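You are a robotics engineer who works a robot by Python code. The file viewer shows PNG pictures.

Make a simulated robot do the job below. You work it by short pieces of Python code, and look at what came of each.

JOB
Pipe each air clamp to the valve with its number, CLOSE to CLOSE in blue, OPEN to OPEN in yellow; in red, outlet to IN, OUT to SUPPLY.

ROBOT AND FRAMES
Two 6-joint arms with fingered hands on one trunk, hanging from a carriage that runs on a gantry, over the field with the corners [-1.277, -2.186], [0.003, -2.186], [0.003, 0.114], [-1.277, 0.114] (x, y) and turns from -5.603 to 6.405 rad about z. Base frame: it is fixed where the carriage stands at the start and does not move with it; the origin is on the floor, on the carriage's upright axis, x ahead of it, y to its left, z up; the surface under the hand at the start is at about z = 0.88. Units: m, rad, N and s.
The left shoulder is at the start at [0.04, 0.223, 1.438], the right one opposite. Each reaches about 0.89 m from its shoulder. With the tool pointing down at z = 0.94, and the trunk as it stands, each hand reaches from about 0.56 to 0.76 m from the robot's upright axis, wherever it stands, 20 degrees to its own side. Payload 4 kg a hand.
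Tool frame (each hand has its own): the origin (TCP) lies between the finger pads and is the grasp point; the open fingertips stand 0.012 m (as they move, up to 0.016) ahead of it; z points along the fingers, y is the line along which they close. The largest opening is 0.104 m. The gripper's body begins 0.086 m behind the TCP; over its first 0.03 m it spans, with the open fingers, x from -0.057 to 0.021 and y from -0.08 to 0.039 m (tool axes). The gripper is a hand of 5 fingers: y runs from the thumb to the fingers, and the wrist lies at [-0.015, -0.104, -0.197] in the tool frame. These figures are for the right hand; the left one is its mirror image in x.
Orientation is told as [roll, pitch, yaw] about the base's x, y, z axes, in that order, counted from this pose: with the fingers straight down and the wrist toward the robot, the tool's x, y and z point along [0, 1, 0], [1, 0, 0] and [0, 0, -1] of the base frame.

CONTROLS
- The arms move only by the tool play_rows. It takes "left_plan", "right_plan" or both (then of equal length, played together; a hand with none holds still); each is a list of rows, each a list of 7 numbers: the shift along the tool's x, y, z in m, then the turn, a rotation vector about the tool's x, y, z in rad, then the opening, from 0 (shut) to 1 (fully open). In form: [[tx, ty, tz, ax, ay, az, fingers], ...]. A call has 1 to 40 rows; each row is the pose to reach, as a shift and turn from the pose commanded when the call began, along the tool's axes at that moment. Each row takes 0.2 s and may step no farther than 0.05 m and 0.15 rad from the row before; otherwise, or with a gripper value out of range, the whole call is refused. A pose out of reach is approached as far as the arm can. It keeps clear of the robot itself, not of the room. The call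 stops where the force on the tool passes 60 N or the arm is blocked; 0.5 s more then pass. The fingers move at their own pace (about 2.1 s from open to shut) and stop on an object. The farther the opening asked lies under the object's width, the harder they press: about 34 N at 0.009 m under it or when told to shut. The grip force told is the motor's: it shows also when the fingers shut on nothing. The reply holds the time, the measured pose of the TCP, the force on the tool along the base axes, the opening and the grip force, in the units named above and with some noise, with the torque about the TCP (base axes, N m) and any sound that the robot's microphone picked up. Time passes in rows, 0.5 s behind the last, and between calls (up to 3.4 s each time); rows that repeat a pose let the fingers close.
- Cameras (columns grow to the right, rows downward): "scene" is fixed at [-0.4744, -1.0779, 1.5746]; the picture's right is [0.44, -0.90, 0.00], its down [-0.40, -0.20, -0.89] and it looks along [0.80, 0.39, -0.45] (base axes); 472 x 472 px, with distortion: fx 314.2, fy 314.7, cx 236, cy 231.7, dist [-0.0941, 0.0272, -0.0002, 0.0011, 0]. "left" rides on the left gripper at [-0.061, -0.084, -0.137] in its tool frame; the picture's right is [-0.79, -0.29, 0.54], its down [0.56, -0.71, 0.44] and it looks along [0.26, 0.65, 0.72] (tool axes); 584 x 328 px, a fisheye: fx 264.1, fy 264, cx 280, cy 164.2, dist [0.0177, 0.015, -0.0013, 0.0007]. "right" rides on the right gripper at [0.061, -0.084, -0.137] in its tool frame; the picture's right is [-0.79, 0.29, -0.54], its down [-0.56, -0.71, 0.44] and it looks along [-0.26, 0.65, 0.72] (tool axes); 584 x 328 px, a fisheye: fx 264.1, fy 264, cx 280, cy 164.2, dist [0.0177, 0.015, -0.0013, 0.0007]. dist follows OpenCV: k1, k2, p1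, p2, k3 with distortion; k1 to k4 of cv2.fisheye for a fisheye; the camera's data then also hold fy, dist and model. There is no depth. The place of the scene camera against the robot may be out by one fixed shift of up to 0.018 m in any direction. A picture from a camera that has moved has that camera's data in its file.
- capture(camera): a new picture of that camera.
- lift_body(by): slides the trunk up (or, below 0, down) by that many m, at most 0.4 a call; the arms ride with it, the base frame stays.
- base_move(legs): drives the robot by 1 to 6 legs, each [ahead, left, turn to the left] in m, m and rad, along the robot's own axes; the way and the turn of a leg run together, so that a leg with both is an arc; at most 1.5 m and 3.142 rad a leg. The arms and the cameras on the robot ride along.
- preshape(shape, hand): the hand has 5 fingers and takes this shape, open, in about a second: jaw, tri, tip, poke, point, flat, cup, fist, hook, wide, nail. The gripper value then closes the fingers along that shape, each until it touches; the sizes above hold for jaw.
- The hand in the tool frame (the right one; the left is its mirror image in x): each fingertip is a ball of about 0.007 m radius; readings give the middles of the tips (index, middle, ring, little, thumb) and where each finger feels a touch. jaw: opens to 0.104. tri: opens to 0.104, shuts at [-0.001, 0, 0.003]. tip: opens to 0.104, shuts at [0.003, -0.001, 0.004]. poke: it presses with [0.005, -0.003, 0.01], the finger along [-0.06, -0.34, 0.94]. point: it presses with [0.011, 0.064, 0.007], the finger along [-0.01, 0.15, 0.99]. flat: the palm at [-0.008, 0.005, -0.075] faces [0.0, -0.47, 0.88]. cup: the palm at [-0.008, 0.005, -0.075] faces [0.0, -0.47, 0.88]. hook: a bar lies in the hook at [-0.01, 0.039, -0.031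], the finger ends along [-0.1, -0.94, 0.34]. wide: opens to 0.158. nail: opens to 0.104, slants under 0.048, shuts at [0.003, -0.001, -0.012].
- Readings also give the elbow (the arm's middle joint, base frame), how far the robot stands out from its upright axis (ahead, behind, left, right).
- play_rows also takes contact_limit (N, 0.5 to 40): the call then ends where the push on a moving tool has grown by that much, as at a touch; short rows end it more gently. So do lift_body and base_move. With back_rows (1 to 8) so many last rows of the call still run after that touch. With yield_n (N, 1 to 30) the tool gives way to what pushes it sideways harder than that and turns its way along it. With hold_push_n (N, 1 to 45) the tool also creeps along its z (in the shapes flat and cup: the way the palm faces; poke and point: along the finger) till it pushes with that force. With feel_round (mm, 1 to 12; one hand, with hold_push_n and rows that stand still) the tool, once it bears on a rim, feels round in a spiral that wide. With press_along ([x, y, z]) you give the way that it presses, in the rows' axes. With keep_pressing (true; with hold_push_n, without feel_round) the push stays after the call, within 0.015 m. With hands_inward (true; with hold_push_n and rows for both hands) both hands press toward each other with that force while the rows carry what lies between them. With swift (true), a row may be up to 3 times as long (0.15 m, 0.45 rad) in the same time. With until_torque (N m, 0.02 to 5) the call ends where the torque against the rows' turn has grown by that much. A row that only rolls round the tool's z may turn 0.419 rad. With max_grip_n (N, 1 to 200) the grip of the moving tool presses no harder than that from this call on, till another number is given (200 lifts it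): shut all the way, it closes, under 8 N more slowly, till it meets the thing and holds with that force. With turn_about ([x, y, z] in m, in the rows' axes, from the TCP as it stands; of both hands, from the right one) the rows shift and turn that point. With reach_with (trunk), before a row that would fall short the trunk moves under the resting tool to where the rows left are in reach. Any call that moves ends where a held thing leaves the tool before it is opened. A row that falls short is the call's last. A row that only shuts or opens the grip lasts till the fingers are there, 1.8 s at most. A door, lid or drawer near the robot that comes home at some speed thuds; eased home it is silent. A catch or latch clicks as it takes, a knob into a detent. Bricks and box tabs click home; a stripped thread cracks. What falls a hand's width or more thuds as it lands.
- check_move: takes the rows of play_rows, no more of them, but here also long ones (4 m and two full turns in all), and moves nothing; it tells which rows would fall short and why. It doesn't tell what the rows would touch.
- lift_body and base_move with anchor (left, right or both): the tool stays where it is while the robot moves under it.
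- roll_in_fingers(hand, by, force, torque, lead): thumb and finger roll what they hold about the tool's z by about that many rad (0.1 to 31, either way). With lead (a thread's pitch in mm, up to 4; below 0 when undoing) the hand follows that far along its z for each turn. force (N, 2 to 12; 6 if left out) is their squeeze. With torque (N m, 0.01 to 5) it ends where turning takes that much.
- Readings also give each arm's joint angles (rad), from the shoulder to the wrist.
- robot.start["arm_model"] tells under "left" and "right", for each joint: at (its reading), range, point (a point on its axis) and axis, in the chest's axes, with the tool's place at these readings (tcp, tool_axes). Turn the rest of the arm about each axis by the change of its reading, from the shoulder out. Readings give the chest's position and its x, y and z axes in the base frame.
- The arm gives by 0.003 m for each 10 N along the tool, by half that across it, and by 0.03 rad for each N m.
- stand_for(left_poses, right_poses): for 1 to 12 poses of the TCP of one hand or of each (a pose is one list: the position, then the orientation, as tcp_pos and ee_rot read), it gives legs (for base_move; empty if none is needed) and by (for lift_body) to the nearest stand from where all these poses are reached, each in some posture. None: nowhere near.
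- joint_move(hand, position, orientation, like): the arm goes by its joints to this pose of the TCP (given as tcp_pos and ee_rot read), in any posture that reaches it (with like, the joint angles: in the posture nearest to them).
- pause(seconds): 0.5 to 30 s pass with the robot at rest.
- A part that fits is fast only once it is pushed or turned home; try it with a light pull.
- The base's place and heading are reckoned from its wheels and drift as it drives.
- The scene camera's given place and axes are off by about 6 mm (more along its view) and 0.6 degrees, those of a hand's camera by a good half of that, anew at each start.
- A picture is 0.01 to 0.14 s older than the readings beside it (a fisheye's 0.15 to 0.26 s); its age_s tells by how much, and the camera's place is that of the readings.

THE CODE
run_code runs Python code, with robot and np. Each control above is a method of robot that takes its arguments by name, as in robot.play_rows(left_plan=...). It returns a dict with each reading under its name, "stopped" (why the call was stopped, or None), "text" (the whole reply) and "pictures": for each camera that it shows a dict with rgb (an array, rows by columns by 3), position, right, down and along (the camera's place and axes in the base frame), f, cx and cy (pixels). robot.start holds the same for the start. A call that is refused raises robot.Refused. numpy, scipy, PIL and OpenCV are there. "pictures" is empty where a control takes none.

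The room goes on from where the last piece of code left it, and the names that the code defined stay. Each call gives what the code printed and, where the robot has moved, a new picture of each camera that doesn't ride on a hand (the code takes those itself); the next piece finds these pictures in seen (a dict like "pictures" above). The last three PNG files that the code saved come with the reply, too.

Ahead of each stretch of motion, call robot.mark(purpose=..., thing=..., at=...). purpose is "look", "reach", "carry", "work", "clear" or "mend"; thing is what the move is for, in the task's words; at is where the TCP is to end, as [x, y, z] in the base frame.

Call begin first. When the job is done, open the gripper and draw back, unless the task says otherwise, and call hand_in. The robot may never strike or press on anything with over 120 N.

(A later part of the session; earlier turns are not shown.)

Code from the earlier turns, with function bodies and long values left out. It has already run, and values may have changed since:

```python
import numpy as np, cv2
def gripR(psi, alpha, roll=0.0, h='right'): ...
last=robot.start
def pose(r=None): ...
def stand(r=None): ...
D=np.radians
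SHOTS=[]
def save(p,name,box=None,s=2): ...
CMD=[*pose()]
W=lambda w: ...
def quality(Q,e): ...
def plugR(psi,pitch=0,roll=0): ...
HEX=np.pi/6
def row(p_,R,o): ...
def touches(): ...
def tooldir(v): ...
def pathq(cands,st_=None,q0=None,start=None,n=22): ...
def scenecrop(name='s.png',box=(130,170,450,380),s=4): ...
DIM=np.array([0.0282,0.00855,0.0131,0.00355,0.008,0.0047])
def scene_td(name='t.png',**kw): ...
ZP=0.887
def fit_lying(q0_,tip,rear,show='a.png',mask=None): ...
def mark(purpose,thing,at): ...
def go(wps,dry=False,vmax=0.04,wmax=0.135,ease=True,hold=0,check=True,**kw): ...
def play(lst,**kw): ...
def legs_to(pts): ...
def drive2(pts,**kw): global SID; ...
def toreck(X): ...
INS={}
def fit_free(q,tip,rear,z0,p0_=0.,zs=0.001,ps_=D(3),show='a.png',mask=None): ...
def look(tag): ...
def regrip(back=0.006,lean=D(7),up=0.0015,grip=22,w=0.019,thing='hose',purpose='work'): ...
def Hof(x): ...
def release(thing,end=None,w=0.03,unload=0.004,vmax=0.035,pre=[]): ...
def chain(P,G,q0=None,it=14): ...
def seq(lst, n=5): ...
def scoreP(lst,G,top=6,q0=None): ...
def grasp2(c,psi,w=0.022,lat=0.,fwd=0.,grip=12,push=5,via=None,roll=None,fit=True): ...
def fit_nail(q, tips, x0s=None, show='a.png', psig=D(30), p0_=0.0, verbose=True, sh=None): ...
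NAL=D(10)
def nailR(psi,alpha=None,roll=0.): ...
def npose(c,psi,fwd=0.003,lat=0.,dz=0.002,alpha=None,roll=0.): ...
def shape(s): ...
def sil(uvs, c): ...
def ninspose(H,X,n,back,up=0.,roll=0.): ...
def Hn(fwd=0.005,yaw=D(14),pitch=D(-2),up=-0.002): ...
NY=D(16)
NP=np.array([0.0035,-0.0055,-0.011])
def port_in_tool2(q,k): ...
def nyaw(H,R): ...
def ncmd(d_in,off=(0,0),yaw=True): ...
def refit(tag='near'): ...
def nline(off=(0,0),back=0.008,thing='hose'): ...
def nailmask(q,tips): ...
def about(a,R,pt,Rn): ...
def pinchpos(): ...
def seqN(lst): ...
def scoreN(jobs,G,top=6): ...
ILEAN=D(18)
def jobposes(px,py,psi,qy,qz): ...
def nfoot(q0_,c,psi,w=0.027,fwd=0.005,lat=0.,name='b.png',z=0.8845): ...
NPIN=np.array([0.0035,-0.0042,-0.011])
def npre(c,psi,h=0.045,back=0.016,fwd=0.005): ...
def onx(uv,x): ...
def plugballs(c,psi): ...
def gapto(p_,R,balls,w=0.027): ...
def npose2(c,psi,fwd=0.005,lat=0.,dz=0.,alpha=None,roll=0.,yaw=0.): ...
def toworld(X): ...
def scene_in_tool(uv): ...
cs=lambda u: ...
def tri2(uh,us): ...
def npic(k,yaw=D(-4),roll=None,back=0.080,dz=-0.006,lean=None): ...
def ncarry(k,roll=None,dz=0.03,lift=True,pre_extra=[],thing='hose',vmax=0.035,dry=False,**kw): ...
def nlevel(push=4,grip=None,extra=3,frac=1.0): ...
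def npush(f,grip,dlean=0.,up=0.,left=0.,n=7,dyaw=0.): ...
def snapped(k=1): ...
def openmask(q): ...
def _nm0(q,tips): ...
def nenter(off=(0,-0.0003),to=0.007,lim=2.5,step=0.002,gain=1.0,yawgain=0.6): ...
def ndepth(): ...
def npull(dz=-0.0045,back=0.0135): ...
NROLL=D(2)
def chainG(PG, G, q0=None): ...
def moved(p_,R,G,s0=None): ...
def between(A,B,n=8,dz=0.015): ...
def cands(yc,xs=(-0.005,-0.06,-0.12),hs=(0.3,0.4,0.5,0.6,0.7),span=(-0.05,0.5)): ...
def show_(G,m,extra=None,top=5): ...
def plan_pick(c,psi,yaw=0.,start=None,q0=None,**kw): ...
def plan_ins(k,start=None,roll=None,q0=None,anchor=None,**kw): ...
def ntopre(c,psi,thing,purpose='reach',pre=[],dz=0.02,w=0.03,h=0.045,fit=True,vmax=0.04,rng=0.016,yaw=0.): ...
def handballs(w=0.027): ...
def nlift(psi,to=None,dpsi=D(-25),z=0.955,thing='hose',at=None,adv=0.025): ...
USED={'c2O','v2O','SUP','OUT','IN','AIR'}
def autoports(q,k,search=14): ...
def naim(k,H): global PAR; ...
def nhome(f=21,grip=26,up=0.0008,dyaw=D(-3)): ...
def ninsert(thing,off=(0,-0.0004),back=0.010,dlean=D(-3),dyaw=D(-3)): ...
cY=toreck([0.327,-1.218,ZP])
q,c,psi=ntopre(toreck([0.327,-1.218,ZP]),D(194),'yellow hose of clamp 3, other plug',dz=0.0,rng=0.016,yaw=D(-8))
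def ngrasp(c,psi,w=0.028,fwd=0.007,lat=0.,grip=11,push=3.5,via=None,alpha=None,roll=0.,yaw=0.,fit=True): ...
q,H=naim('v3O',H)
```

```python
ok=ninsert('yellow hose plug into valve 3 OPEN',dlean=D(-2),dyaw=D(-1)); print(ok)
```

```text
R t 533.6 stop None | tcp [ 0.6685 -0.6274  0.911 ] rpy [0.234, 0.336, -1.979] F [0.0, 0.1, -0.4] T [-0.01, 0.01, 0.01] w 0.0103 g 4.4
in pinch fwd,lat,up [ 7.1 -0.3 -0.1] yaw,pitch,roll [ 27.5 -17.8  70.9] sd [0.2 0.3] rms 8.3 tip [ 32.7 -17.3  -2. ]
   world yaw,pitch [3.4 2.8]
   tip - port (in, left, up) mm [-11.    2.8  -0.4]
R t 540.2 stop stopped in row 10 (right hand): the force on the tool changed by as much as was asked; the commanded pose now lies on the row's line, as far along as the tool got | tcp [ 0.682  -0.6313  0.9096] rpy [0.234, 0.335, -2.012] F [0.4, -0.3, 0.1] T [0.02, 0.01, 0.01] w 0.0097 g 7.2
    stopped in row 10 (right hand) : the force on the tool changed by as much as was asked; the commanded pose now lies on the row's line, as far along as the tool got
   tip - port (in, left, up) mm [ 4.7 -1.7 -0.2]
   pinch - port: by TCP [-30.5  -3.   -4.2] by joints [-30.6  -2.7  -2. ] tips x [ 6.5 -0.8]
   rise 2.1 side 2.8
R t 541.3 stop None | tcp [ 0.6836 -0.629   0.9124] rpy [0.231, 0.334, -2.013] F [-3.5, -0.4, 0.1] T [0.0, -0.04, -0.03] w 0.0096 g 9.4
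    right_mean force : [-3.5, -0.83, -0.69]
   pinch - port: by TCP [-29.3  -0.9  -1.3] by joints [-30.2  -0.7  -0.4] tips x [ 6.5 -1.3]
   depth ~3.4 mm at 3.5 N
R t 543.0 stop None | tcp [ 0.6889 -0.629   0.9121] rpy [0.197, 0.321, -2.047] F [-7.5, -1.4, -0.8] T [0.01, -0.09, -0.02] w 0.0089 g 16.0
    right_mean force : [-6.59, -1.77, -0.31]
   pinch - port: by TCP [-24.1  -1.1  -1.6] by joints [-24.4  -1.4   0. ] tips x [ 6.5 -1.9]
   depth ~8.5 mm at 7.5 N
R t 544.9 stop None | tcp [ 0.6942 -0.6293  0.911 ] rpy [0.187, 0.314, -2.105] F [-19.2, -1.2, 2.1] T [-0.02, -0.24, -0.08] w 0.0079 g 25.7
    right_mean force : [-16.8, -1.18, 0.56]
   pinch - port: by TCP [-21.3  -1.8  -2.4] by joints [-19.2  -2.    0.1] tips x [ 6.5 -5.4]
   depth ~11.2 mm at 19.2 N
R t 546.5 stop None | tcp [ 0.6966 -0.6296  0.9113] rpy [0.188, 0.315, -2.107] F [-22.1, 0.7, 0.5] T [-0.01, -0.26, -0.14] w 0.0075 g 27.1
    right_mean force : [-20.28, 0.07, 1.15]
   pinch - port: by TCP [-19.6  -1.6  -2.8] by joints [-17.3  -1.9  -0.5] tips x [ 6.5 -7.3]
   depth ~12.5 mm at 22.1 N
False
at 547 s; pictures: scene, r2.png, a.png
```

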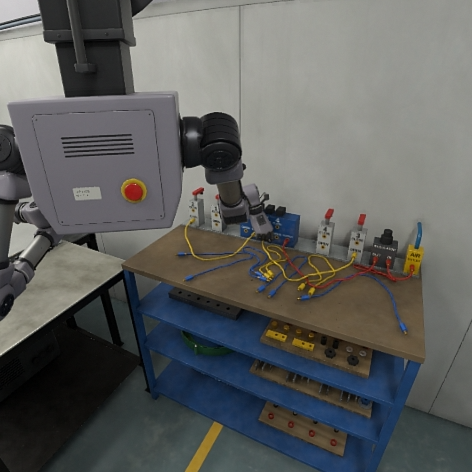

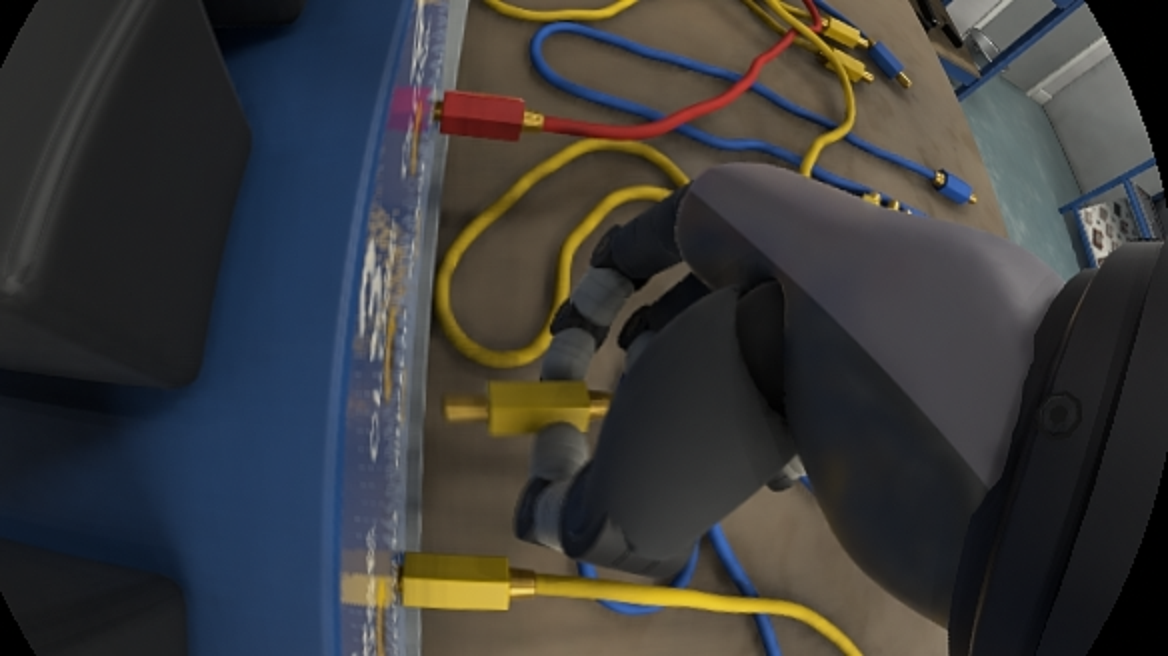

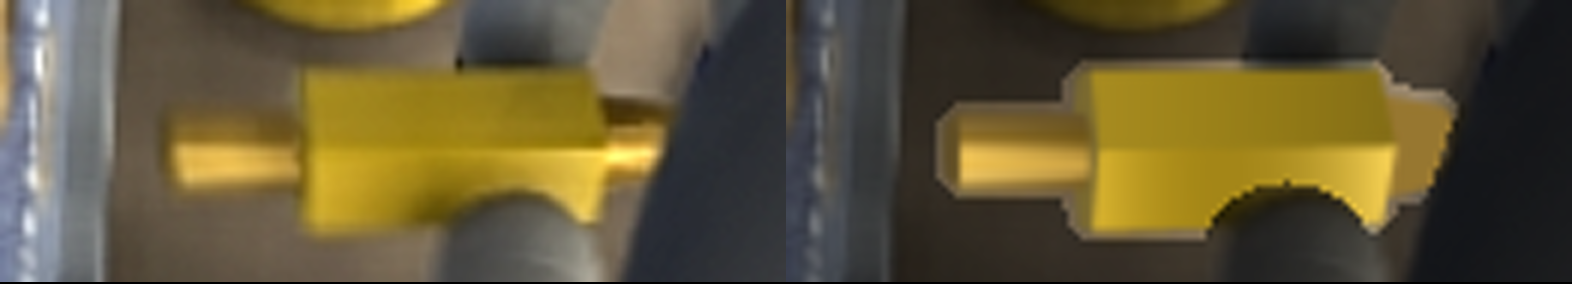

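```python
import inspect
print(last['text'][-1500:]); q=look('chk'); save(q,'r2.png'); pinchpos(); ndepth(); print(INS['k'],USED); touches()
```

```text
time: 546.5
left_tcp_pos: [0.0148, 0.043, 1.1698]
left_ee_rot: [-0.635, -0.695, 2.255]
left_ft_force: [0.2, 0.2, 0.0]
left_mean force: [0.07, -0.27, 0.0]
left_torque: [0.01, 0.04, 0.06]
left_width: 0.0319
left_grip_force: 0.0
left_shape: nail
left_fingertips: [[-0.0081, 0.0218, -0.0117], [0.01, -0.0051, -0.0487], [0.0259, -0.0068, -0.0546], [0.0417, -0.0091, -0.0622], [-0.0005, -0.023, -0.0131]]
left_joint angles: [-0.38, 0.33, 0.0, 2.18, -1.107, -1.377, 1.822]
left_elbow: [-0.235, -0.3091, 1.1265]
right_tcp_pos: [0.6966, -0.6296, 0.9113]
right_ee_rot: [0.188, 0.315, -2.107]
right_ft_force: [-22.1, 0.7, 0.5]
right_mean force: [-20.28, 0.07, 1.15]
right_torque: [-0.01, -0.26, -0.14]
right_width: 0.0075
right_grip_force: 27.1
right_shape: nail
right_fingertips: [[0.0065, 0.0102, -0.012], [-0.0102, -0.0018, -0.0583], [-0.0278, -0.0046, -0.0649], [-0.0427, -0.0066, -0.0705], [-0.0073, -0.0087, -0.0157]]
right_touch: [[0.0049, 0.0064, -0.0127], -, -, -, [-0.0038, -0.0044, -0.0158]]
right_joint angles: [0.625, 0.19, 0.0, 0.792, -0.154, -1.63, 2.672]
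right_elbow: [0.3784, -0.6478, 1.1826]
right joints allow a turn about the tool's z of: [0.524, -4.887]
trunk travel left (down, up): [-0.611, 0.189]
robot x, y, heading: [-0.005, -0.5559, 0.596]
stands out: [0.606, 0.119, 0.513, 0.492]
chest position: [-0.006, -0.5576, 1.4383]
chest axes: [[0.8267, 0.5627, -0.0025], [-0.5627, 0.8267, 0.0017], [0.003, 0.0, 1.0]]
   pinch - port: by TCP [-19.6  -1.6  -2.8] by joints [-17.3  -1.9  -0.5] tips x [ 6.5 -7.3]
   depth ~12.5 mm at 22.1 N
v3O {'v2O', 'OUT', 'c2O', 'IN', 'c3O', 'AIR', 'SUP'}
tips tool [ 0.0065  0.0102 -0.012  -0.0073 -0.0087 -0.0157] world [ 0.6931 -0.6435  0.9205  0.6899 -0.6211  0.9274]
  touch 0 [0.0049, 0.0064, -0.0127] rel [-0.0016 -0.0038 -0.0007] world [ 0.6935 -0.6396  0.9221]
  touch 4 [-0.0038, -0.0044, -0.0158] rel [ 0.0035  0.0043 -0.0001] world [ 0.6906 -0.6265  0.9267]
at 547 s; pictures: r2.png
```

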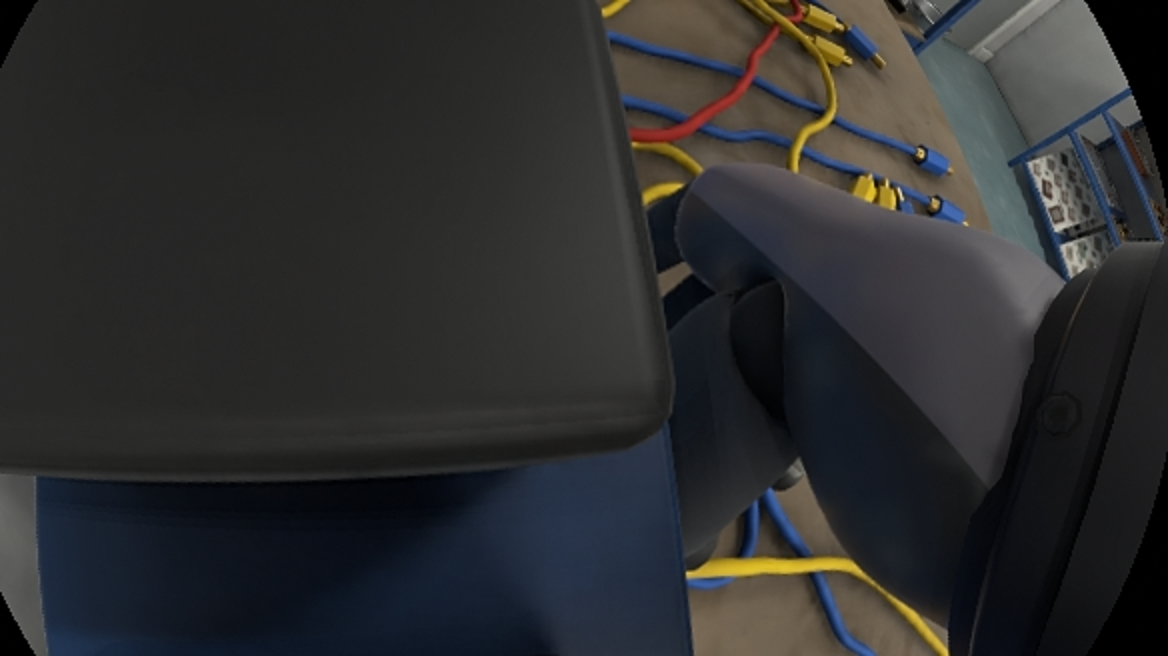

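```python
mark('work','yellow hose, valve 3 OPEN',pose()[0]+[0.002,0,0])
npush(21,27,dyaw=D(-6),n=7); ndepth(); print(snapped(), last.get('heard')); touches()
```

```text
R t 548.1 stop None | tcp [ 0.7017 -0.627   0.9124] rpy [0.188, 0.315, -2.21] F [-18.7, 0.9, -0.3] T [-0.06, -0.26, -0.09] w 0.007 g 26.9
    right_mean force : [-16.13, -0.16, -0.55]
    heard : snap
   pinch - port: by TCP [-15.5   0.6  -1.8] by joints [-13.7  -1.7  -0.2] tips x [ 6.5 -7.3]
   depth ~16.8 mm at 18.7 N
True snap
tips tool [ 0.0065  0.0102 -0.012  -0.0073 -0.0064 -0.0163] world [ 0.6968 -0.6405  0.9216  0.6944 -0.6197  0.9283]
  touch 0 [0.0054, 0.0077, -0.0134] rel [-0.0011 -0.0025 -0.0014] world [ 0.697  -0.6381  0.9235]
  touch 4 [-0.0054, -0.0033, -0.0162] rel [0.0019 0.0031 0.0001] world [ 0.6941 -0.6232  0.9276]
at 548 s; pictures: scene
```

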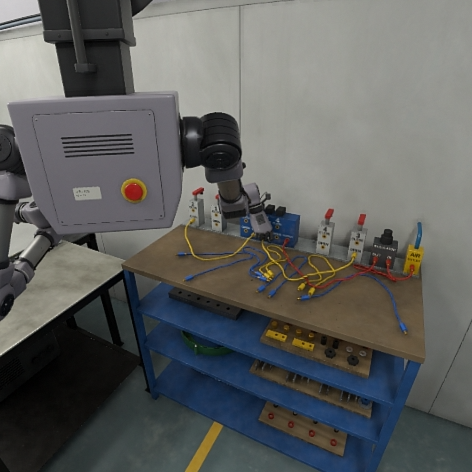

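```python
npull(); print(np.array(last['right_ft_force'])@INS['n']); ndepth(); touches()
```

```text
R t 549.6 stop None | tcp [ 0.6986 -0.6298  0.9123] rpy [0.197, 0.323, -2.202] F [3.7, -0.4, 0.0] T [0.01, 0.07, 0.02] w 0.006 g 26.8
    right_mean force : [2.64, 0.19, -0.16]
   pinch - port: by TCP [-16.3  -0.8  -1.8] by joints [-18.5  -0.8  -1.5] tips x [ 6.8 -5.7]
3.7011921523654996
   depth ~16.6 mm at -3.7 N
tips tool [ 0.0068  0.0084 -0.0123 -0.0057 -0.0097 -0.0142] world [ 0.6948 -0.6422  0.9223  0.6949 -0.6207  0.9275]
  touch 0 [0.0046, 0.0057, -0.0123] rel [-0.0022 -0.0027  0.    ] world [ 0.6947 -0.6387  0.9228]
  touch 4 [-0.003, -0.0063, -0.0143] rel [ 0.0027  0.0034 -0.0001] world [ 0.695 -0.625  0.927]
at 550 s; pictures: scene
```

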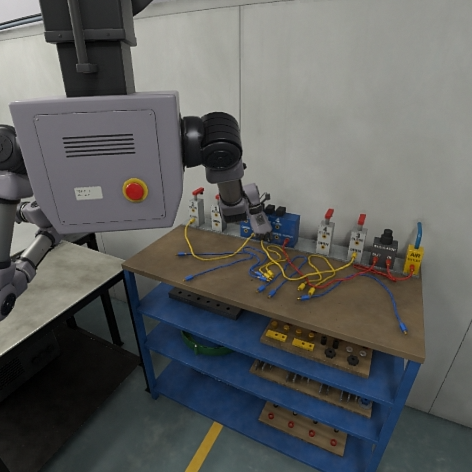

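```python
USED.add('v3O'); qc=scene_td('t.png',x0=0.25,x1=0.8,y0=-0.15,y1=-1.35,res=0.0008); scenecrop('s.png',(170,200,430,350),5); print(stand())
```

```text
[-0.0049 -0.5559  0.596   1.4375]
at 550 s; pictures: t.png, s.png
```

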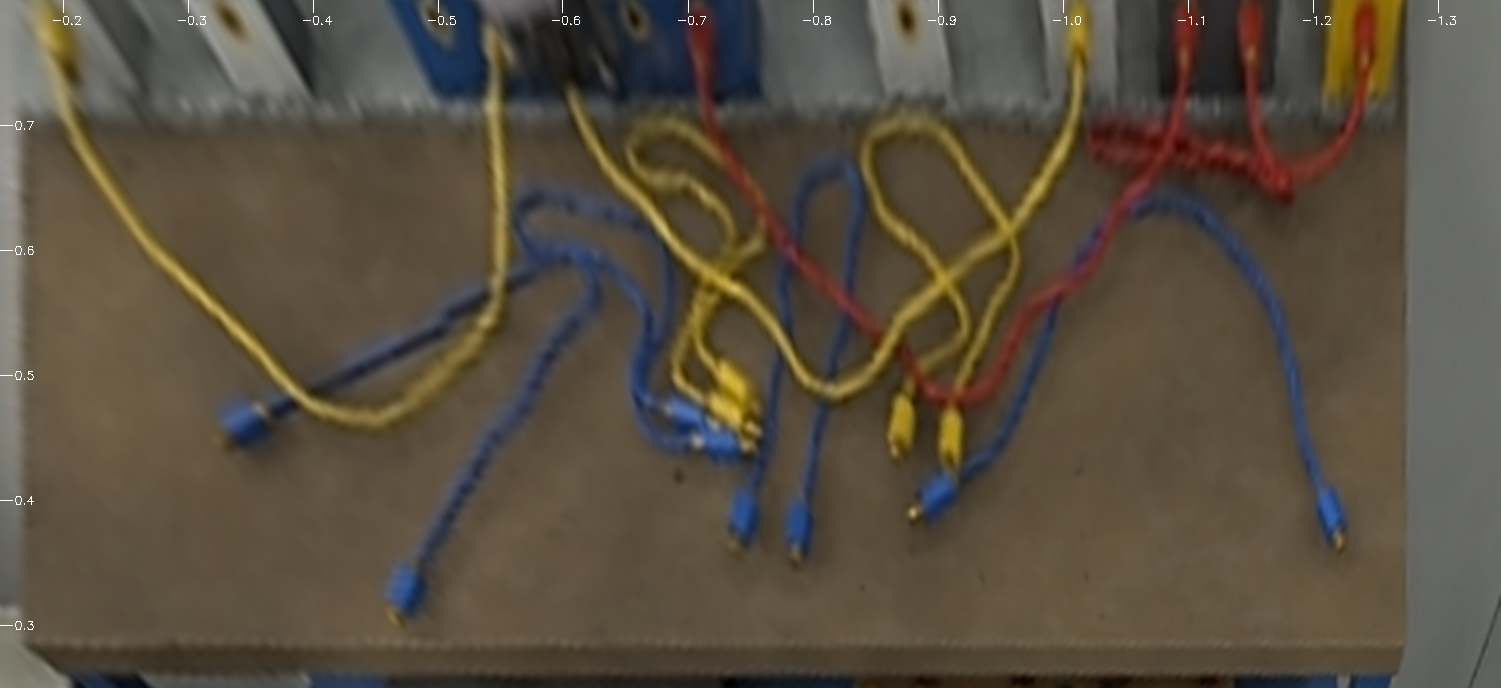

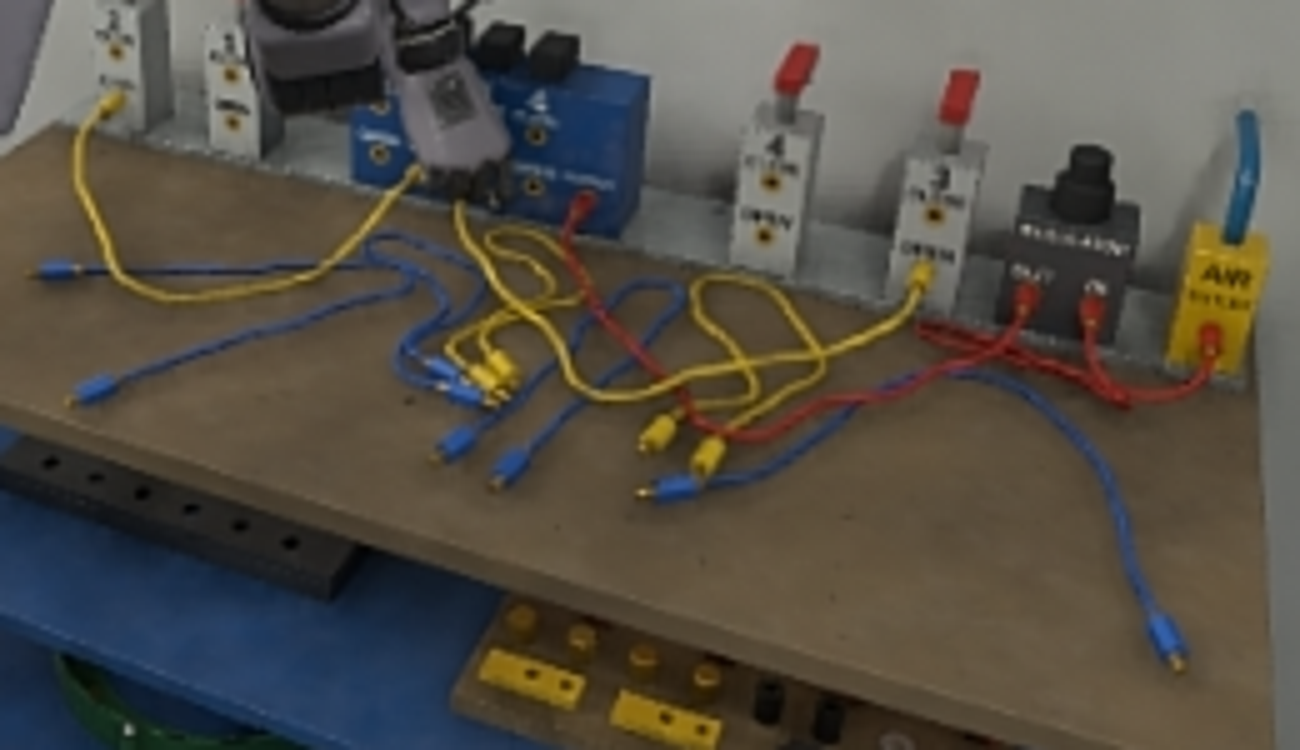

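```python
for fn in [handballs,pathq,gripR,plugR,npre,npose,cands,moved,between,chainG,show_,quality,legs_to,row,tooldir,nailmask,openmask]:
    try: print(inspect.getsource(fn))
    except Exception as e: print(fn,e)
print(DIM,NP,NPIN,np.degrees([NY,NAL,ILEAN,NROLL,HEX]))
print(np.round(handballs(0.012)*1000,1))
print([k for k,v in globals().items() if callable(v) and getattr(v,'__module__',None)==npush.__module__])
```

```text
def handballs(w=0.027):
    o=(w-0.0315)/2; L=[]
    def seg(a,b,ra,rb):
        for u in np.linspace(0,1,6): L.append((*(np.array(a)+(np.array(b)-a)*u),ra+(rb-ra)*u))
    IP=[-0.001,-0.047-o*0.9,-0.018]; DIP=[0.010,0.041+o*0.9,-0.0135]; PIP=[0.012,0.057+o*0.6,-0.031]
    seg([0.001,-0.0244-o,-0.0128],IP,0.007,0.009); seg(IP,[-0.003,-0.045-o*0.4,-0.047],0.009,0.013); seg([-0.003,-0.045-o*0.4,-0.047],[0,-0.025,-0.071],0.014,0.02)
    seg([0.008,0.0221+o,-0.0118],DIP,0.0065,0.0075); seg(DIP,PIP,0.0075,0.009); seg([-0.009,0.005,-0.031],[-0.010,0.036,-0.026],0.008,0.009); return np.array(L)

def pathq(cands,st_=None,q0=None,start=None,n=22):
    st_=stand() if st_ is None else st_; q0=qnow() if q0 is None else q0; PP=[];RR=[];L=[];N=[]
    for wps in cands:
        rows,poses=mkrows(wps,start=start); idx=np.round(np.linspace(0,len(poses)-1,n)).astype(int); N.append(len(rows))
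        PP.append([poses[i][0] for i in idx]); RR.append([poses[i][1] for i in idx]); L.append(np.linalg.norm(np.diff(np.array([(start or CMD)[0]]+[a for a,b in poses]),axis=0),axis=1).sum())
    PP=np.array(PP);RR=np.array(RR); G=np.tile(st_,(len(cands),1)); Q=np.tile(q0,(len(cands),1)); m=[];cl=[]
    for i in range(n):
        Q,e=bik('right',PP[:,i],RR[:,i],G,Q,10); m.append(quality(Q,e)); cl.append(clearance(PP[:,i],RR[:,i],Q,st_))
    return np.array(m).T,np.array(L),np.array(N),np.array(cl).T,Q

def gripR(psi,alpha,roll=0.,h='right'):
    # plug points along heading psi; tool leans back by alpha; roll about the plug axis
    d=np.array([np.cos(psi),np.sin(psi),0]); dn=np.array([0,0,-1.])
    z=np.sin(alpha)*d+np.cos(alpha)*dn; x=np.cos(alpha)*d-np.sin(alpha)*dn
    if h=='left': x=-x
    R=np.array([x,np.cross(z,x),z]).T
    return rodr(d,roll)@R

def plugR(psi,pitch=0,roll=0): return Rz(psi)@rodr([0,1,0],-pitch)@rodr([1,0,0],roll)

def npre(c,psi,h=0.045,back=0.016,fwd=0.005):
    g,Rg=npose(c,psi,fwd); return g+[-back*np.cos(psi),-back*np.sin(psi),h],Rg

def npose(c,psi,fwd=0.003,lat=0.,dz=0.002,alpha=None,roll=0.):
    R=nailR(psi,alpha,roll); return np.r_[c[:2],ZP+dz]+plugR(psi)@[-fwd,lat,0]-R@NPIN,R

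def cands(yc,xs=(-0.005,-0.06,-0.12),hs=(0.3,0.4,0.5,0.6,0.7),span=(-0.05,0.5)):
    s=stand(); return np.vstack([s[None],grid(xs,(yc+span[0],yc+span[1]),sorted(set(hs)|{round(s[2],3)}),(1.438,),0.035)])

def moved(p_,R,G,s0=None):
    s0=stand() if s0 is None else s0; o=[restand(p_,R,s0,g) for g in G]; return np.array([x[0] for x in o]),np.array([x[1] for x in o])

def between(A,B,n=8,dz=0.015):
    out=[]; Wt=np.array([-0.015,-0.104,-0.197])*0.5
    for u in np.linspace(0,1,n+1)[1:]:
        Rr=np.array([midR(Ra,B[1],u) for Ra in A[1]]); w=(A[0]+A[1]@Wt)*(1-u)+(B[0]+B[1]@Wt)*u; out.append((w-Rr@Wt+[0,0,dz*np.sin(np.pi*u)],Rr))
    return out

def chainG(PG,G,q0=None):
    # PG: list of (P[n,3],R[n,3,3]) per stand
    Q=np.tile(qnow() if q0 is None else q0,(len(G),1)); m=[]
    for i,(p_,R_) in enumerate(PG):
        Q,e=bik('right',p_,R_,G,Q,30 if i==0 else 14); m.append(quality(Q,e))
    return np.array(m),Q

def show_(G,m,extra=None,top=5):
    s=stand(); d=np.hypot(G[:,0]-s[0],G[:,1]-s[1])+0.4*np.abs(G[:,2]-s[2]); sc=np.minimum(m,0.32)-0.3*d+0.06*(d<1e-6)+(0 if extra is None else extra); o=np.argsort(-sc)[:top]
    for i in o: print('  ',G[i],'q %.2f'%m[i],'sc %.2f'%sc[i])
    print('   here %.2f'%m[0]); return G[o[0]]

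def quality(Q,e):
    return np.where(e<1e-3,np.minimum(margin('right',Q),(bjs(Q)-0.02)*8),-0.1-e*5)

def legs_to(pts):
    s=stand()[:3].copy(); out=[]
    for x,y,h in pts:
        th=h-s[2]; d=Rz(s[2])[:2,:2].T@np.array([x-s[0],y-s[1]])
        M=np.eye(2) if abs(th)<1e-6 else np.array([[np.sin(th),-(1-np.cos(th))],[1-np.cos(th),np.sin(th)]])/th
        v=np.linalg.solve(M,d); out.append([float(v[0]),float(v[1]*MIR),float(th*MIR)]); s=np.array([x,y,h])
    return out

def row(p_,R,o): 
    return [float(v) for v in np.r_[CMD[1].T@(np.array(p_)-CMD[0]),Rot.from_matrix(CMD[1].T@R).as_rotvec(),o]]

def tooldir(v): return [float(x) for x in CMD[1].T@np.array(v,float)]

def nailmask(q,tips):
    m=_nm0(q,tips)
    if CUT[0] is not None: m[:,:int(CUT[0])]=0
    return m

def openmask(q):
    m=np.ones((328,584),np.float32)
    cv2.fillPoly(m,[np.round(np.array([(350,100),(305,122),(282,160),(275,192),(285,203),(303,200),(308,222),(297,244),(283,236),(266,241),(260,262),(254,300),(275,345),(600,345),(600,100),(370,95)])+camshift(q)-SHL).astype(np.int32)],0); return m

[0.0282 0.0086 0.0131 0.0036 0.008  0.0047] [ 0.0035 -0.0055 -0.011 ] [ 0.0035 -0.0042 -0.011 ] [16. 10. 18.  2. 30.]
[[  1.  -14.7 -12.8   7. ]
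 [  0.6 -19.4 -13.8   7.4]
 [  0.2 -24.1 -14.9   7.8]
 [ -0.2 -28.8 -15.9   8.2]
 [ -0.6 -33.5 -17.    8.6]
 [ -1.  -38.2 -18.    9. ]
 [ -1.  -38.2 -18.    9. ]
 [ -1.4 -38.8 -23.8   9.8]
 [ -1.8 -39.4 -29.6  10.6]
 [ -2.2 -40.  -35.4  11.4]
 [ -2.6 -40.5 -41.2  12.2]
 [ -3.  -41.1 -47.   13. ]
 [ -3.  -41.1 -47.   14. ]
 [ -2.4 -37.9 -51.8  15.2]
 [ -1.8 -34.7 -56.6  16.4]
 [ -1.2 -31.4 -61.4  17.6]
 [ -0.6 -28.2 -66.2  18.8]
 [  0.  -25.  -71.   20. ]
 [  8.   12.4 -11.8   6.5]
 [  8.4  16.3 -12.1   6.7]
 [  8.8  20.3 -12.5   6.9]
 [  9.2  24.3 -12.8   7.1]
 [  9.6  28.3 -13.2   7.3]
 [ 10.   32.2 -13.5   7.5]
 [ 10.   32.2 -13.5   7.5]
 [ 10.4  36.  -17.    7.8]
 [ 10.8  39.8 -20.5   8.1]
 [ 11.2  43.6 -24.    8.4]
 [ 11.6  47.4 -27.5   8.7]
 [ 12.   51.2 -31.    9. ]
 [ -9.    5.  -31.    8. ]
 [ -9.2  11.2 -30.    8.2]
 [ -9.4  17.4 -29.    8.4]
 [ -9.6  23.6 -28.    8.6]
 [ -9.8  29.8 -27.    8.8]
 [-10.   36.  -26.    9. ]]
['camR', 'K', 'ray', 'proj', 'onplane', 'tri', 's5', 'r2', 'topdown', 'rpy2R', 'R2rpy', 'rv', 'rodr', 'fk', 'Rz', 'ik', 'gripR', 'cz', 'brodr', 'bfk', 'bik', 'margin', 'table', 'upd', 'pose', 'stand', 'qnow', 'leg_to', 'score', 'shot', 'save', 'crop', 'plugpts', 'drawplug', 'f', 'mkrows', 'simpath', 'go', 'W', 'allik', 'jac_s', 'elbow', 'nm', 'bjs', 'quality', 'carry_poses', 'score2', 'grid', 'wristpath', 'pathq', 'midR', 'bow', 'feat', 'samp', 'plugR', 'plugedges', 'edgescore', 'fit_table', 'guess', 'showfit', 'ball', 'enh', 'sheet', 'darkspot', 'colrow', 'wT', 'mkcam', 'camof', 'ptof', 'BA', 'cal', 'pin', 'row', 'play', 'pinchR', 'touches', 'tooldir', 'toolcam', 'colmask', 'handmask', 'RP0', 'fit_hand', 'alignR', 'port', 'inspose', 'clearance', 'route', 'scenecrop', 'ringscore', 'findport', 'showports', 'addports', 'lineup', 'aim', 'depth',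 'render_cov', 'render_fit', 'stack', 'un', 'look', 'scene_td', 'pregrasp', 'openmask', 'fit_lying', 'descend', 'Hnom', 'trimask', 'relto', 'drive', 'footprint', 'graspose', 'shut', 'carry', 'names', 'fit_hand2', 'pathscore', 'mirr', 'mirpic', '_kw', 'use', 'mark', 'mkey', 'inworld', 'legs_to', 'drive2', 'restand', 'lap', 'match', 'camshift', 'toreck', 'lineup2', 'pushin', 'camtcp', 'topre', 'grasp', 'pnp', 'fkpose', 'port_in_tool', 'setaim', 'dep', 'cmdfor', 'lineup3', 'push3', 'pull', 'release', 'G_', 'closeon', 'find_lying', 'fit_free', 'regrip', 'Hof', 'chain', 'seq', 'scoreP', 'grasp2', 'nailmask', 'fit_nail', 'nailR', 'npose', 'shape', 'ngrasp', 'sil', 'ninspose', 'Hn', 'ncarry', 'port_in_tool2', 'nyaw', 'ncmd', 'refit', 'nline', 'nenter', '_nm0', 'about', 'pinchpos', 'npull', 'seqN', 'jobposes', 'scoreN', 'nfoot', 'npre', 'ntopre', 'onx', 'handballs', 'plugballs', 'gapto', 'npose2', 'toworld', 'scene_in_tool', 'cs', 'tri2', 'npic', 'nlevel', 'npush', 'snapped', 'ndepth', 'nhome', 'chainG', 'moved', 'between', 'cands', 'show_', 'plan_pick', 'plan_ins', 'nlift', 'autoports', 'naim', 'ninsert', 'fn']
at 550 s; pictures: none, as the robot has not moved
```

```python
def portballs(y,z=0.9258,depth=0.013):
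    x0=0.713-(0.0131-depth); L=[(x0-s,y,z,0.0082) for s in np.linspace(0.004,0.024,6)]+[(x0-s,y,z,0.0047) for s in (0.031,0.034)]+[(x0-s,y,z-max(0,s-0.04)*0.3,0.003) for s in np.arange(0.04,0.09,0.005)]
    return np.array(L)
def insgap(y,z,lean,roll,yaw,back,nb,depth=0.013,w=0.013):
    R=nailR(D(yaw),D(lean),D(roll)); pin_=np.array([0.713+depth-0.0131-back,y,z]); p_=pin_-R@NP
    Hb=handballs(w); Pw=Hb[:,:3]@R.T+p_; face=(0.713-Pw[:,0]-Hb[:,3]).min()
    cam=p_+R@[0.061,-0.084,-0.137]
    return [gapto(p_,R,b,w) for b in nb],face,cam,(Pw[:,2]-Hb[:,3]).min()
nb=[portballs(-0.631),portballs(-0.731)]
for back in (0.021,0.025):
  for lean in (10,18,30,45):
    for yaw in (-15,-5,5):
        s=''
        for roll in (-8,-2,4,10):
            g,f_,cam,zm=insgap(-0.681,0.9258,lean,roll,yaw,back,nb); s+=' | r%3d %5.1f %5.1f f%4.1f'%(roll,g[0]*1e3,g[1]*1e3,f_*1e3)
        print(back,lean,yaw,s,np.round(cam,3))
```

```text
0.021 10 -15  | r -8   0.7   3.9 f-0.9 | r -2   2.6   0.7 f 0.0 | r  4   4.8  -2.4 f 0.3 | r 10   7.5  -6.6 f 0.6 [ 0.753 -0.661  1.072]
0.021 10 -5  | r -8  -0.7  -0.4 f 5.6 | r -2   1.1  -3.3 f 5.7 | r  4   3.4  -5.9 f 5.8 | r 10   6.2 -10.2 f 5.9 [ 0.749 -0.651  1.072]
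0.021 10 5  | r -8  -1.0  -2.1 f11.5 | r -2   0.5  -5.9 f11.4 | r  4   2.8 -10.2 f10.9 | r 10   5.6 -13.4 f10.3 [ 0.743 -0.642  1.072]
0.021 18 -15  | r -8   0.2   3.5 f 1.0 | r -2   2.6   0.6 f 1.1 | r  4   4.8  -2.6 f 1.4 | r 10   7.5  -6.4 f 1.7 [ 0.734 -0.657  1.078]
0.021 18 -5  | r -8  -0.7  -0.7 f 6.7 | r -2   1.1  -3.4 f 6.8 | r  4   3.5  -6.6 f 6.9 | r 10   6.4 -10.9 f 7.0 [ 0.729 -0.65   1.078]
0.021 18 5  | r -8  -0.8  -2.9 f12.6 | r -2   0.8  -6.6 f12.6 | r  4   3.2 -11.0 f12.5 | r 10   6.1 -13.3 f12.4 [ 0.723 -0.644  1.078]
0.021 30 -15  | r -8  -0.4   2.9 f 2.7 | r -2   2.1   0.0 f 2.8 | r  4   4.5  -3.6 f 3.0 | r 10   7.3  -7.0 f 3.4 [ 0.704 -0.65   1.081]
0.021 30 -5  | r -8  -1.0  -1.1 f 8.5 | r -2   1.2  -4.0 f 8.5 | r  4   3.6  -7.5 f 8.6 | r 10   6.5  -9.7 f 8.7 [ 0.698 -0.648  1.081]
0.021 30 5  | r -8  -0.7  -4.2 f14.0 | r -2   1.0  -8.0 f14.0 | r  4   3.5 -11.7 f14.0 | r 10   6.4 -12.0 f14.0 [ 0.693 -0.648  1.081]
0.021 45 -15  | r -8  -2.0   2.0 f 4.8 | r -2   1.2  -1.3 f 4.9 | r  4   4.0  -5.1 f 5.2 | r 10   6.8  -9.1 f 5.5 [ 0.667 -0.639  1.077]
0.021 45 -5  | r -8  -1.7  -2.0 f10.7 | r -2   0.9  -5.7 f10.7 | r  4   3.3  -9.1 f10.8 | r 10   6.2  -8.0 f10.9 [ 0.66  -0.644  1.077]
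0.021 45 5  | r -8  -0.4  -5.7 f14.1 | r -2   1.2  -9.7 f14.0 | r  4   3.6 -11.4 f14.0 | r 10   6.5  -9.2 f14.1 [ 0.654 -0.65   1.077]
0.025 10 -15  | r -8   0.7   4.9 f 3.1 | r -2   2.6   2.0 f 4.0 | r  4   4.8  -1.5 f 4.3 | r 10   7.5  -5.9 f 4.6 [ 0.749 -0.661  1.072]
0.025 10 -5  | r -8  -0.7   1.3 f 9.6 | r -2   1.1  -1.6 f 9.7 | r  4   3.4  -5.7 f 9.8 | r 10   6.2  -8.3 f 9.9 [ 0.745 -0.651  1.072]
0.025 10 5  | r -8  -1.0  -1.8 f15.5 | r -2   0.5  -5.5 f15.4 | r  4   2.8  -9.0 f14.9 | r 10   5.6 -11.3 f14.3 [ 0.739 -0.642  1.072]
0.025 18 -15  | r -8   0.2   4.6 f 5.0 | r -2   2.6   1.8 f 5.1 | r  4   4.8  -1.8 f 5.4 | r 10   7.5  -5.9 f 5.7 [ 0.73  -0.657  1.078]
0.025 18 -5  | r -8  -0.7   1.1 f10.7 | r -2   1.1  -2.1 f10.8 | r  4   3.5  -5.9 f10.9 | r 10   6.4  -9.6 f11.0 [ 0.725 -0.65   1.078]
0.025 18 5  | r -8  -0.8  -2.4 f16.6 | r -2   0.8  -5.8 f16.6 | r  4   3.2  -9.0 f16.5 | r 10   6.1 -10.9 f16.4 [ 0.719 -0.644  1.078]
0.025 30 -15  | r -8  -0.4   4.1 f 6.7 | r -2   2.1   0.9 f 6.8 | r  4   4.5  -2.5 f 7.0 | r 10   7.3  -6.3 f 7.4 [ 0.7   -0.65   1.081]
0.025 30 -5  | r -8  -1.0   0.3 f12.5 | r -2   1.2  -2.9 f12.5 | r  4   3.6  -6.5 f12.6 | r 10   6.5  -9.8 f12.7 [ 0.694 -0.648  1.081]
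0.025 30 5  | r -8  -0.4  -3.3 f18.0 | r -2   1.3  -6.3 f18.0 | r  4   3.7  -8.9 f18.0 | r 10   6.6 -11.1 f18.0 [ 0.689 -0.648  1.081]
0.025 45 -15  | r -8  -2.0   3.1 f 8.8 | r -2   1.2  -0.5 f 8.9 | r  4   4.0  -4.4 f 9.2 | r 10   6.8  -8.6 f 9.5 [ 0.663 -0.639  1.077]
0.025 45 -5  | r -8  -1.3  -1.0 f14.7 | r -2   0.9  -4.2 f14.7 | r  4   3.3  -7.9 f14.8 | r 10   6.2  -9.1 f14.9 [ 0.656 -0.644  1.077]
0.025 45 5  | r -8   0.4  -4.6 f18.1 | r -2   1.9  -7.2 f18.0 | r  4   4.2 -11.5 f18.0 | r 10   7.0  -9.1 f18.1 [ 0.65  -0.65   1.077]
at 550 s; pictures: none, as the robot has not moved
```

```python
q=release('yellow hose, valve 3 OPEN',(np.array([0.56,-0.66,0.985]),nailR(D(55),D(12),0),W(0.03)),unload=0.003)
c=toreck([0.457,-0.872,ZP]); g=plan_pick(c,D(180),D(-25)); print(c,g)
```

```text
rows 15 max err 0.0000 min margin 0.12 max dq 0.16 end q [-0.07  0.15  1.91 -0.43 -1.61  1.51]
R t 553.6 stop None | tcp [ 0.5699 -0.6632  0.9867] rpy [0.21, 0.052, -0.881] F [-0.3, 0.4, -0.1] T [0.04, 0.04, 0.0] w 0.0314 g 0.1
   [-0.005  -0.6055  0.4     1.438 ] q 0.39 sc 0.28
   [-0.005  -0.5705  0.3     1.438 ] q 0.40 sc 0.28
   [-0.06   -0.5705  0.4     1.438 ] q 0.39 sc 0.28
   [-0.005  -0.5355  0.3     1.438 ] q 0.38 sc 0.28
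   [-0.06   -0.6405  0.5     1.438 ] q 0.39 sc 0.28
   here -0.56
[ 0.4566 -0.8705  0.887 ] [-0.005  -0.6055  0.4     1.438 ]
at 554 s; pictures: scene, r2.png
```

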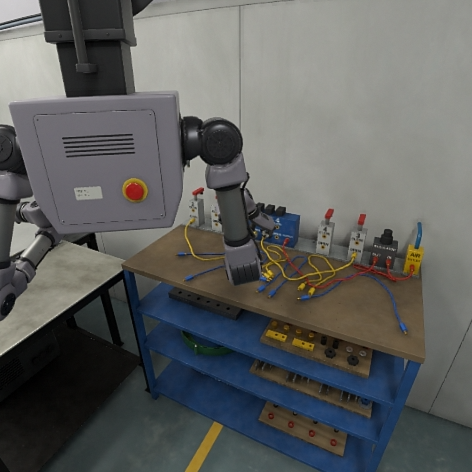

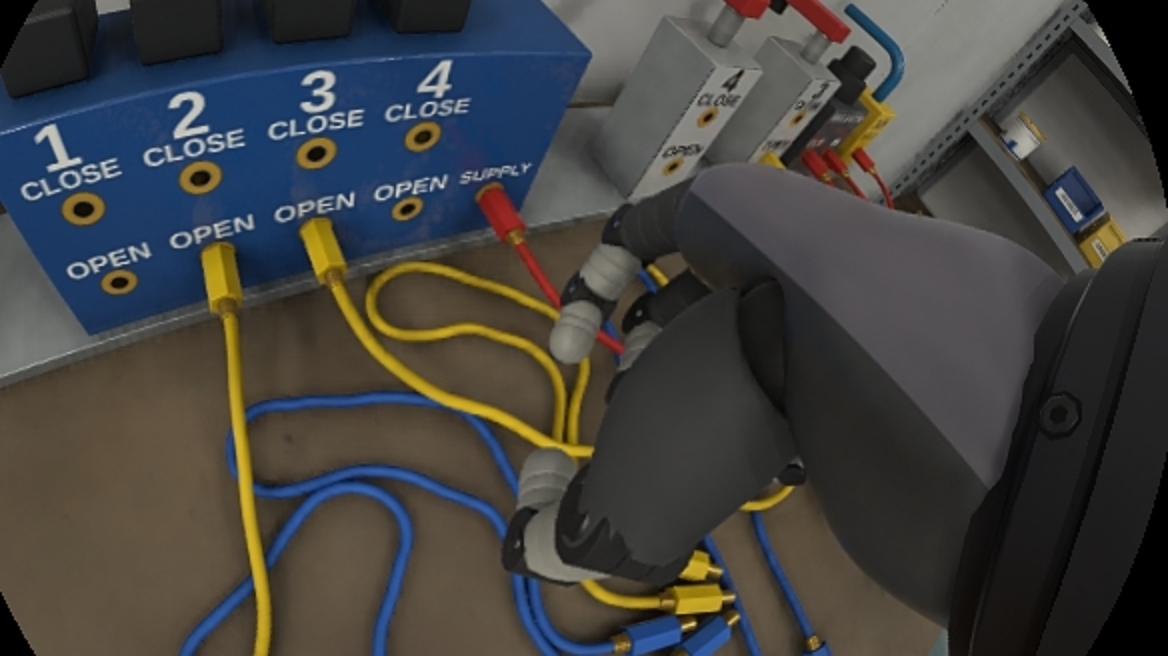

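```python
th='yellow hose for clamp 4 OPEN'
mark('reach',th,c); drive2([(-0.005,-0.6055,0.4)])
q,c,psi=ntopre(toreck([0.457,-0.872,ZP]),D(180),th,dz=0.0,rng=0.016,yaw=D(-25))
```

```text
R t 555.0 stop None | tcp [ 0.5372 -0.8209  0.9867] rpy [0.21, 0.055, -1.077] F [-0.4, -0.5, 0.5] T [0.03, 0.01, 0.0] w 0.0314 g 0.0
stand [-0.0045 -0.6072  0.401   1.4386]
route [0. 0. 0. 0. 0. 0.] q min 0.38 len 0.10 rows 16 clear 0.154
rows 16 max err 0.0000 min margin 0.44 max dq 0.23 end q [-0.45  0.97  1.83  1.28 -0.75 -0.39]
R t 558.7 stop None | tcp [ 0.4795 -0.8793  0.9226] rpy [0.172, 0.047, 0.858] F [0.1, 0.2, 0.0] T [0.0, 0.01, 0.0] w 0.0314 g 0.0
    right_mean force : [-0.09, 0.05, -0.38]
lying [ 0.4573 -0.8728] dz 0.1 psi,pitch,roll [168.8  -1.   29.1] rms 4.6
at 559 s; pictures: scene, r2.png, a.png, b.png
```

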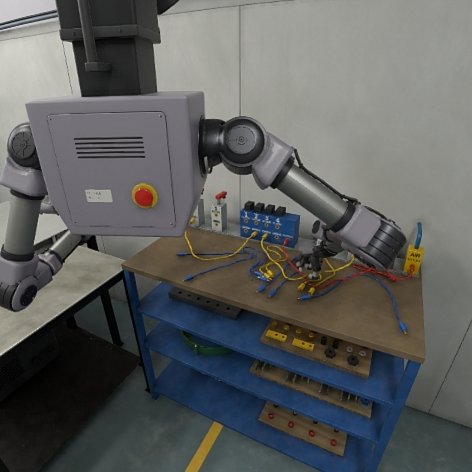

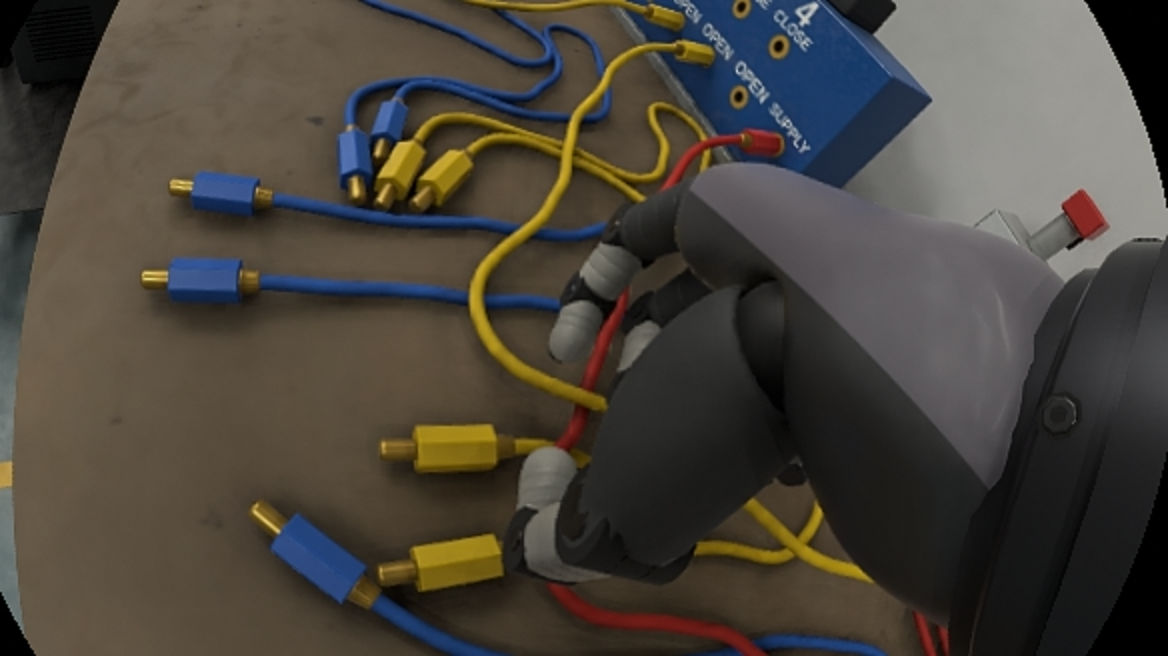

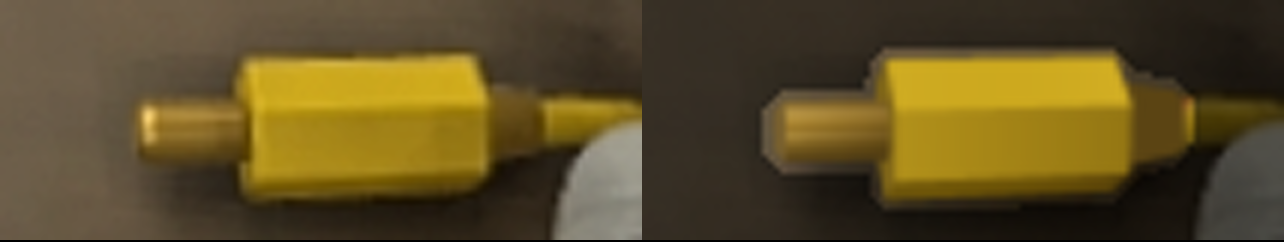

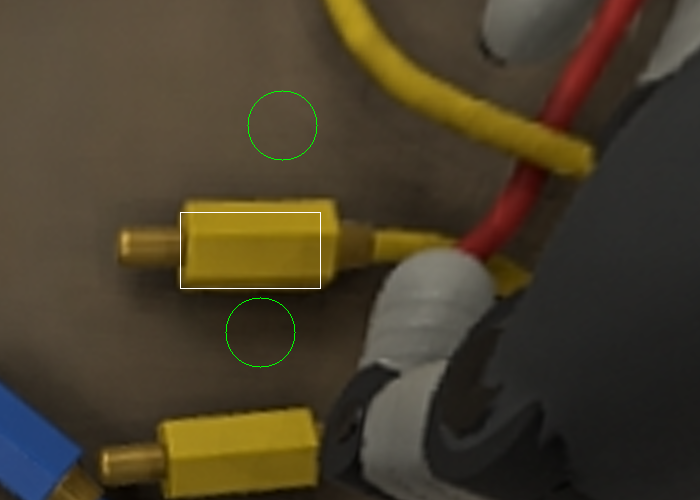

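```python
qY=q
c2,ps2=fit_lying(q,(380/2,574/2),(502/2,557/2),show=None)
cb,psb=fit_lying(q,(257/2,508/2),(362/2,583/2),show=None)
B_=np.vstack([plugballs(c2,ps2),plugballs(cb,psb)])
print('lat dist',(c2-c)@plugR(psi))
for yw in (0,-10,-20,-28,-35):
    print(yw,[round(gapto(*npose2(c,psi,f_,l_,0,None,0,D(yw)),B_,w=w_)*1e3,1) for f_,l_,w_ in ((0.005,0,0.029),(0.007,0,0.028),(0.005,-0.001,0.027),(0.007,-0.002,0.026))])
PL={}
for k,t,r in (('B3a',(170,186),(258,195)),('B3b',(142,279),(243,281)),('B2a',(357,202),(353,130)),('B2b',(380,157),(392,102)),('Y2a',(383,208),(411,143)),('Y2b',(417,208),(464,154))):
    PL[k]=fit_lying(q,np.array(t)/2,np.array(r)/2,show=None)
PL['Y3b']=(c2,ps2); PL['B4a']=(cb,psb)
```

```text
lying [ 0.4455 -0.9123] dz 0.1 psi,pitch,roll [174.   -0.1  29.4] rms 4.7
lying [ 0.4016 -0.9   ] dz -0.1 psi,pitch,roll [128.7   0.5  32.8] rms 4.8
lat dist [ 0.0039  0.0411 -0.    ]
0 [np.float64(-9.4), np.float64(-9.3), np.float64(-9.4), np.float64(-9.0)]
-10 [np.float64(-9.2), np.float64(-9.1), np.float64(-8.7), np.float64(-8.1)]
-20 [np.float64(-7.8), np.float64(-7.7), np.float64(-6.8), np.float64(-6.0)]
-28 [np.float64(-4.5), np.float64(-5.1), np.float64(-3.6), np.float64(-3.3)]
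-35 [np.float64(-0.3), np.float64(-1.3), np.float64(0.4), np.float64(0.4)]
lying [ 0.3835 -0.744 ] dz -0.2 psi,pitch,roll [165.4   0.2  29.5] rms 8.1
lying [ 0.3752 -0.7895] dz -0.1 psi,pitch,roll [171.8   0.4  30.6] rms 7.4
lying [ 0.4443 -0.7282] dz 0.0 psi,pitch,roll [267.5  -0.5  29.9] rms 8.1
lying [ 0.4652 -0.7031] dz -0.4 psi,pitch,roll [250.   -1.1  28. ] rms 13.8
lying [ 0.4664 -0.7356] dz -0.3 psi,pitch,roll [239.3  -0.8  30. ] rms 7.9
lying [ 0.4876 -0.7413] dz 0.0 psi,pitch,roll [225.3  -0.7  29. ] rms 6.5
at 559 s; pictures: none, as the robot has not moved
```

```python
own=plugballs(c,psi); res=[]
for yw in (-24,-28,-32,-36):
  for ro in (0,3,6):
    best=None
    for f_ in (0.003,0.005,0.007):
      for l_ in (-0.003,-0.002,-0.001,0,0.001):
        for w_ in (0.026,0.028,0.030):
            P_=npose2(c,psi,f_,l_,0,None,D(ro),D(yw)); Hb=handballs(w_); zm=((Hb[:,:3]@P_[1].T+P_[0])[:,2]-Hb[:,3]).min(); P2=(P_[0]+[0,0,0.880-zm],P_[1])
            a_,b_=gapto(*P2,B_,w=w_),gapto(*P2,own,w=w_); s_=min(a_,b_-0.001)
            if best is None or s_>best[0]: best=(s_,a_,b_,f_,l_,w_,0.880-zm)
    print(yw,ro,np.round(np.array(best)*1000,1))
```

```text
-24 0 [-4.  -3.8 -3.   3.  -3.  26.  -0.9]
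-24 3 [-1.8 -1.8 -0.8  3.  -2.  28.   1.3]
-24 6 [ 1.   1.   2.8  3.   0.  30.   3.8]
-28 0 [-2.6 -2.6 -1.2  3.  -2.  30.  -0.8]
-28 3 [-0.7 -0.5  0.3  3.  -1.  30.   1.4]
-28 6 [ 2.   2.   3.1  3.   1.  30.   3.8]
-32 0 [-1.4 -1.4 -0.1  3.   0.  30.  -0.8]
-32 3 [ 0.3  0.5  1.3  3.   1.  30.   1.4]
-32 6 [ 1.4  2.2  2.4  7.   1.  30.   3.8]
-36 0 [-0.9 -0.6  0.1  5.   1.  30.  -0.8]
-36 3 [-0.5  1.7  0.5  5.   1.  30.   1.4]
-36 6 [ 0.6  4.8  1.6  5.   1.  30.   3.8]
at 559 s; pictures: none, as the robot has not moved
```

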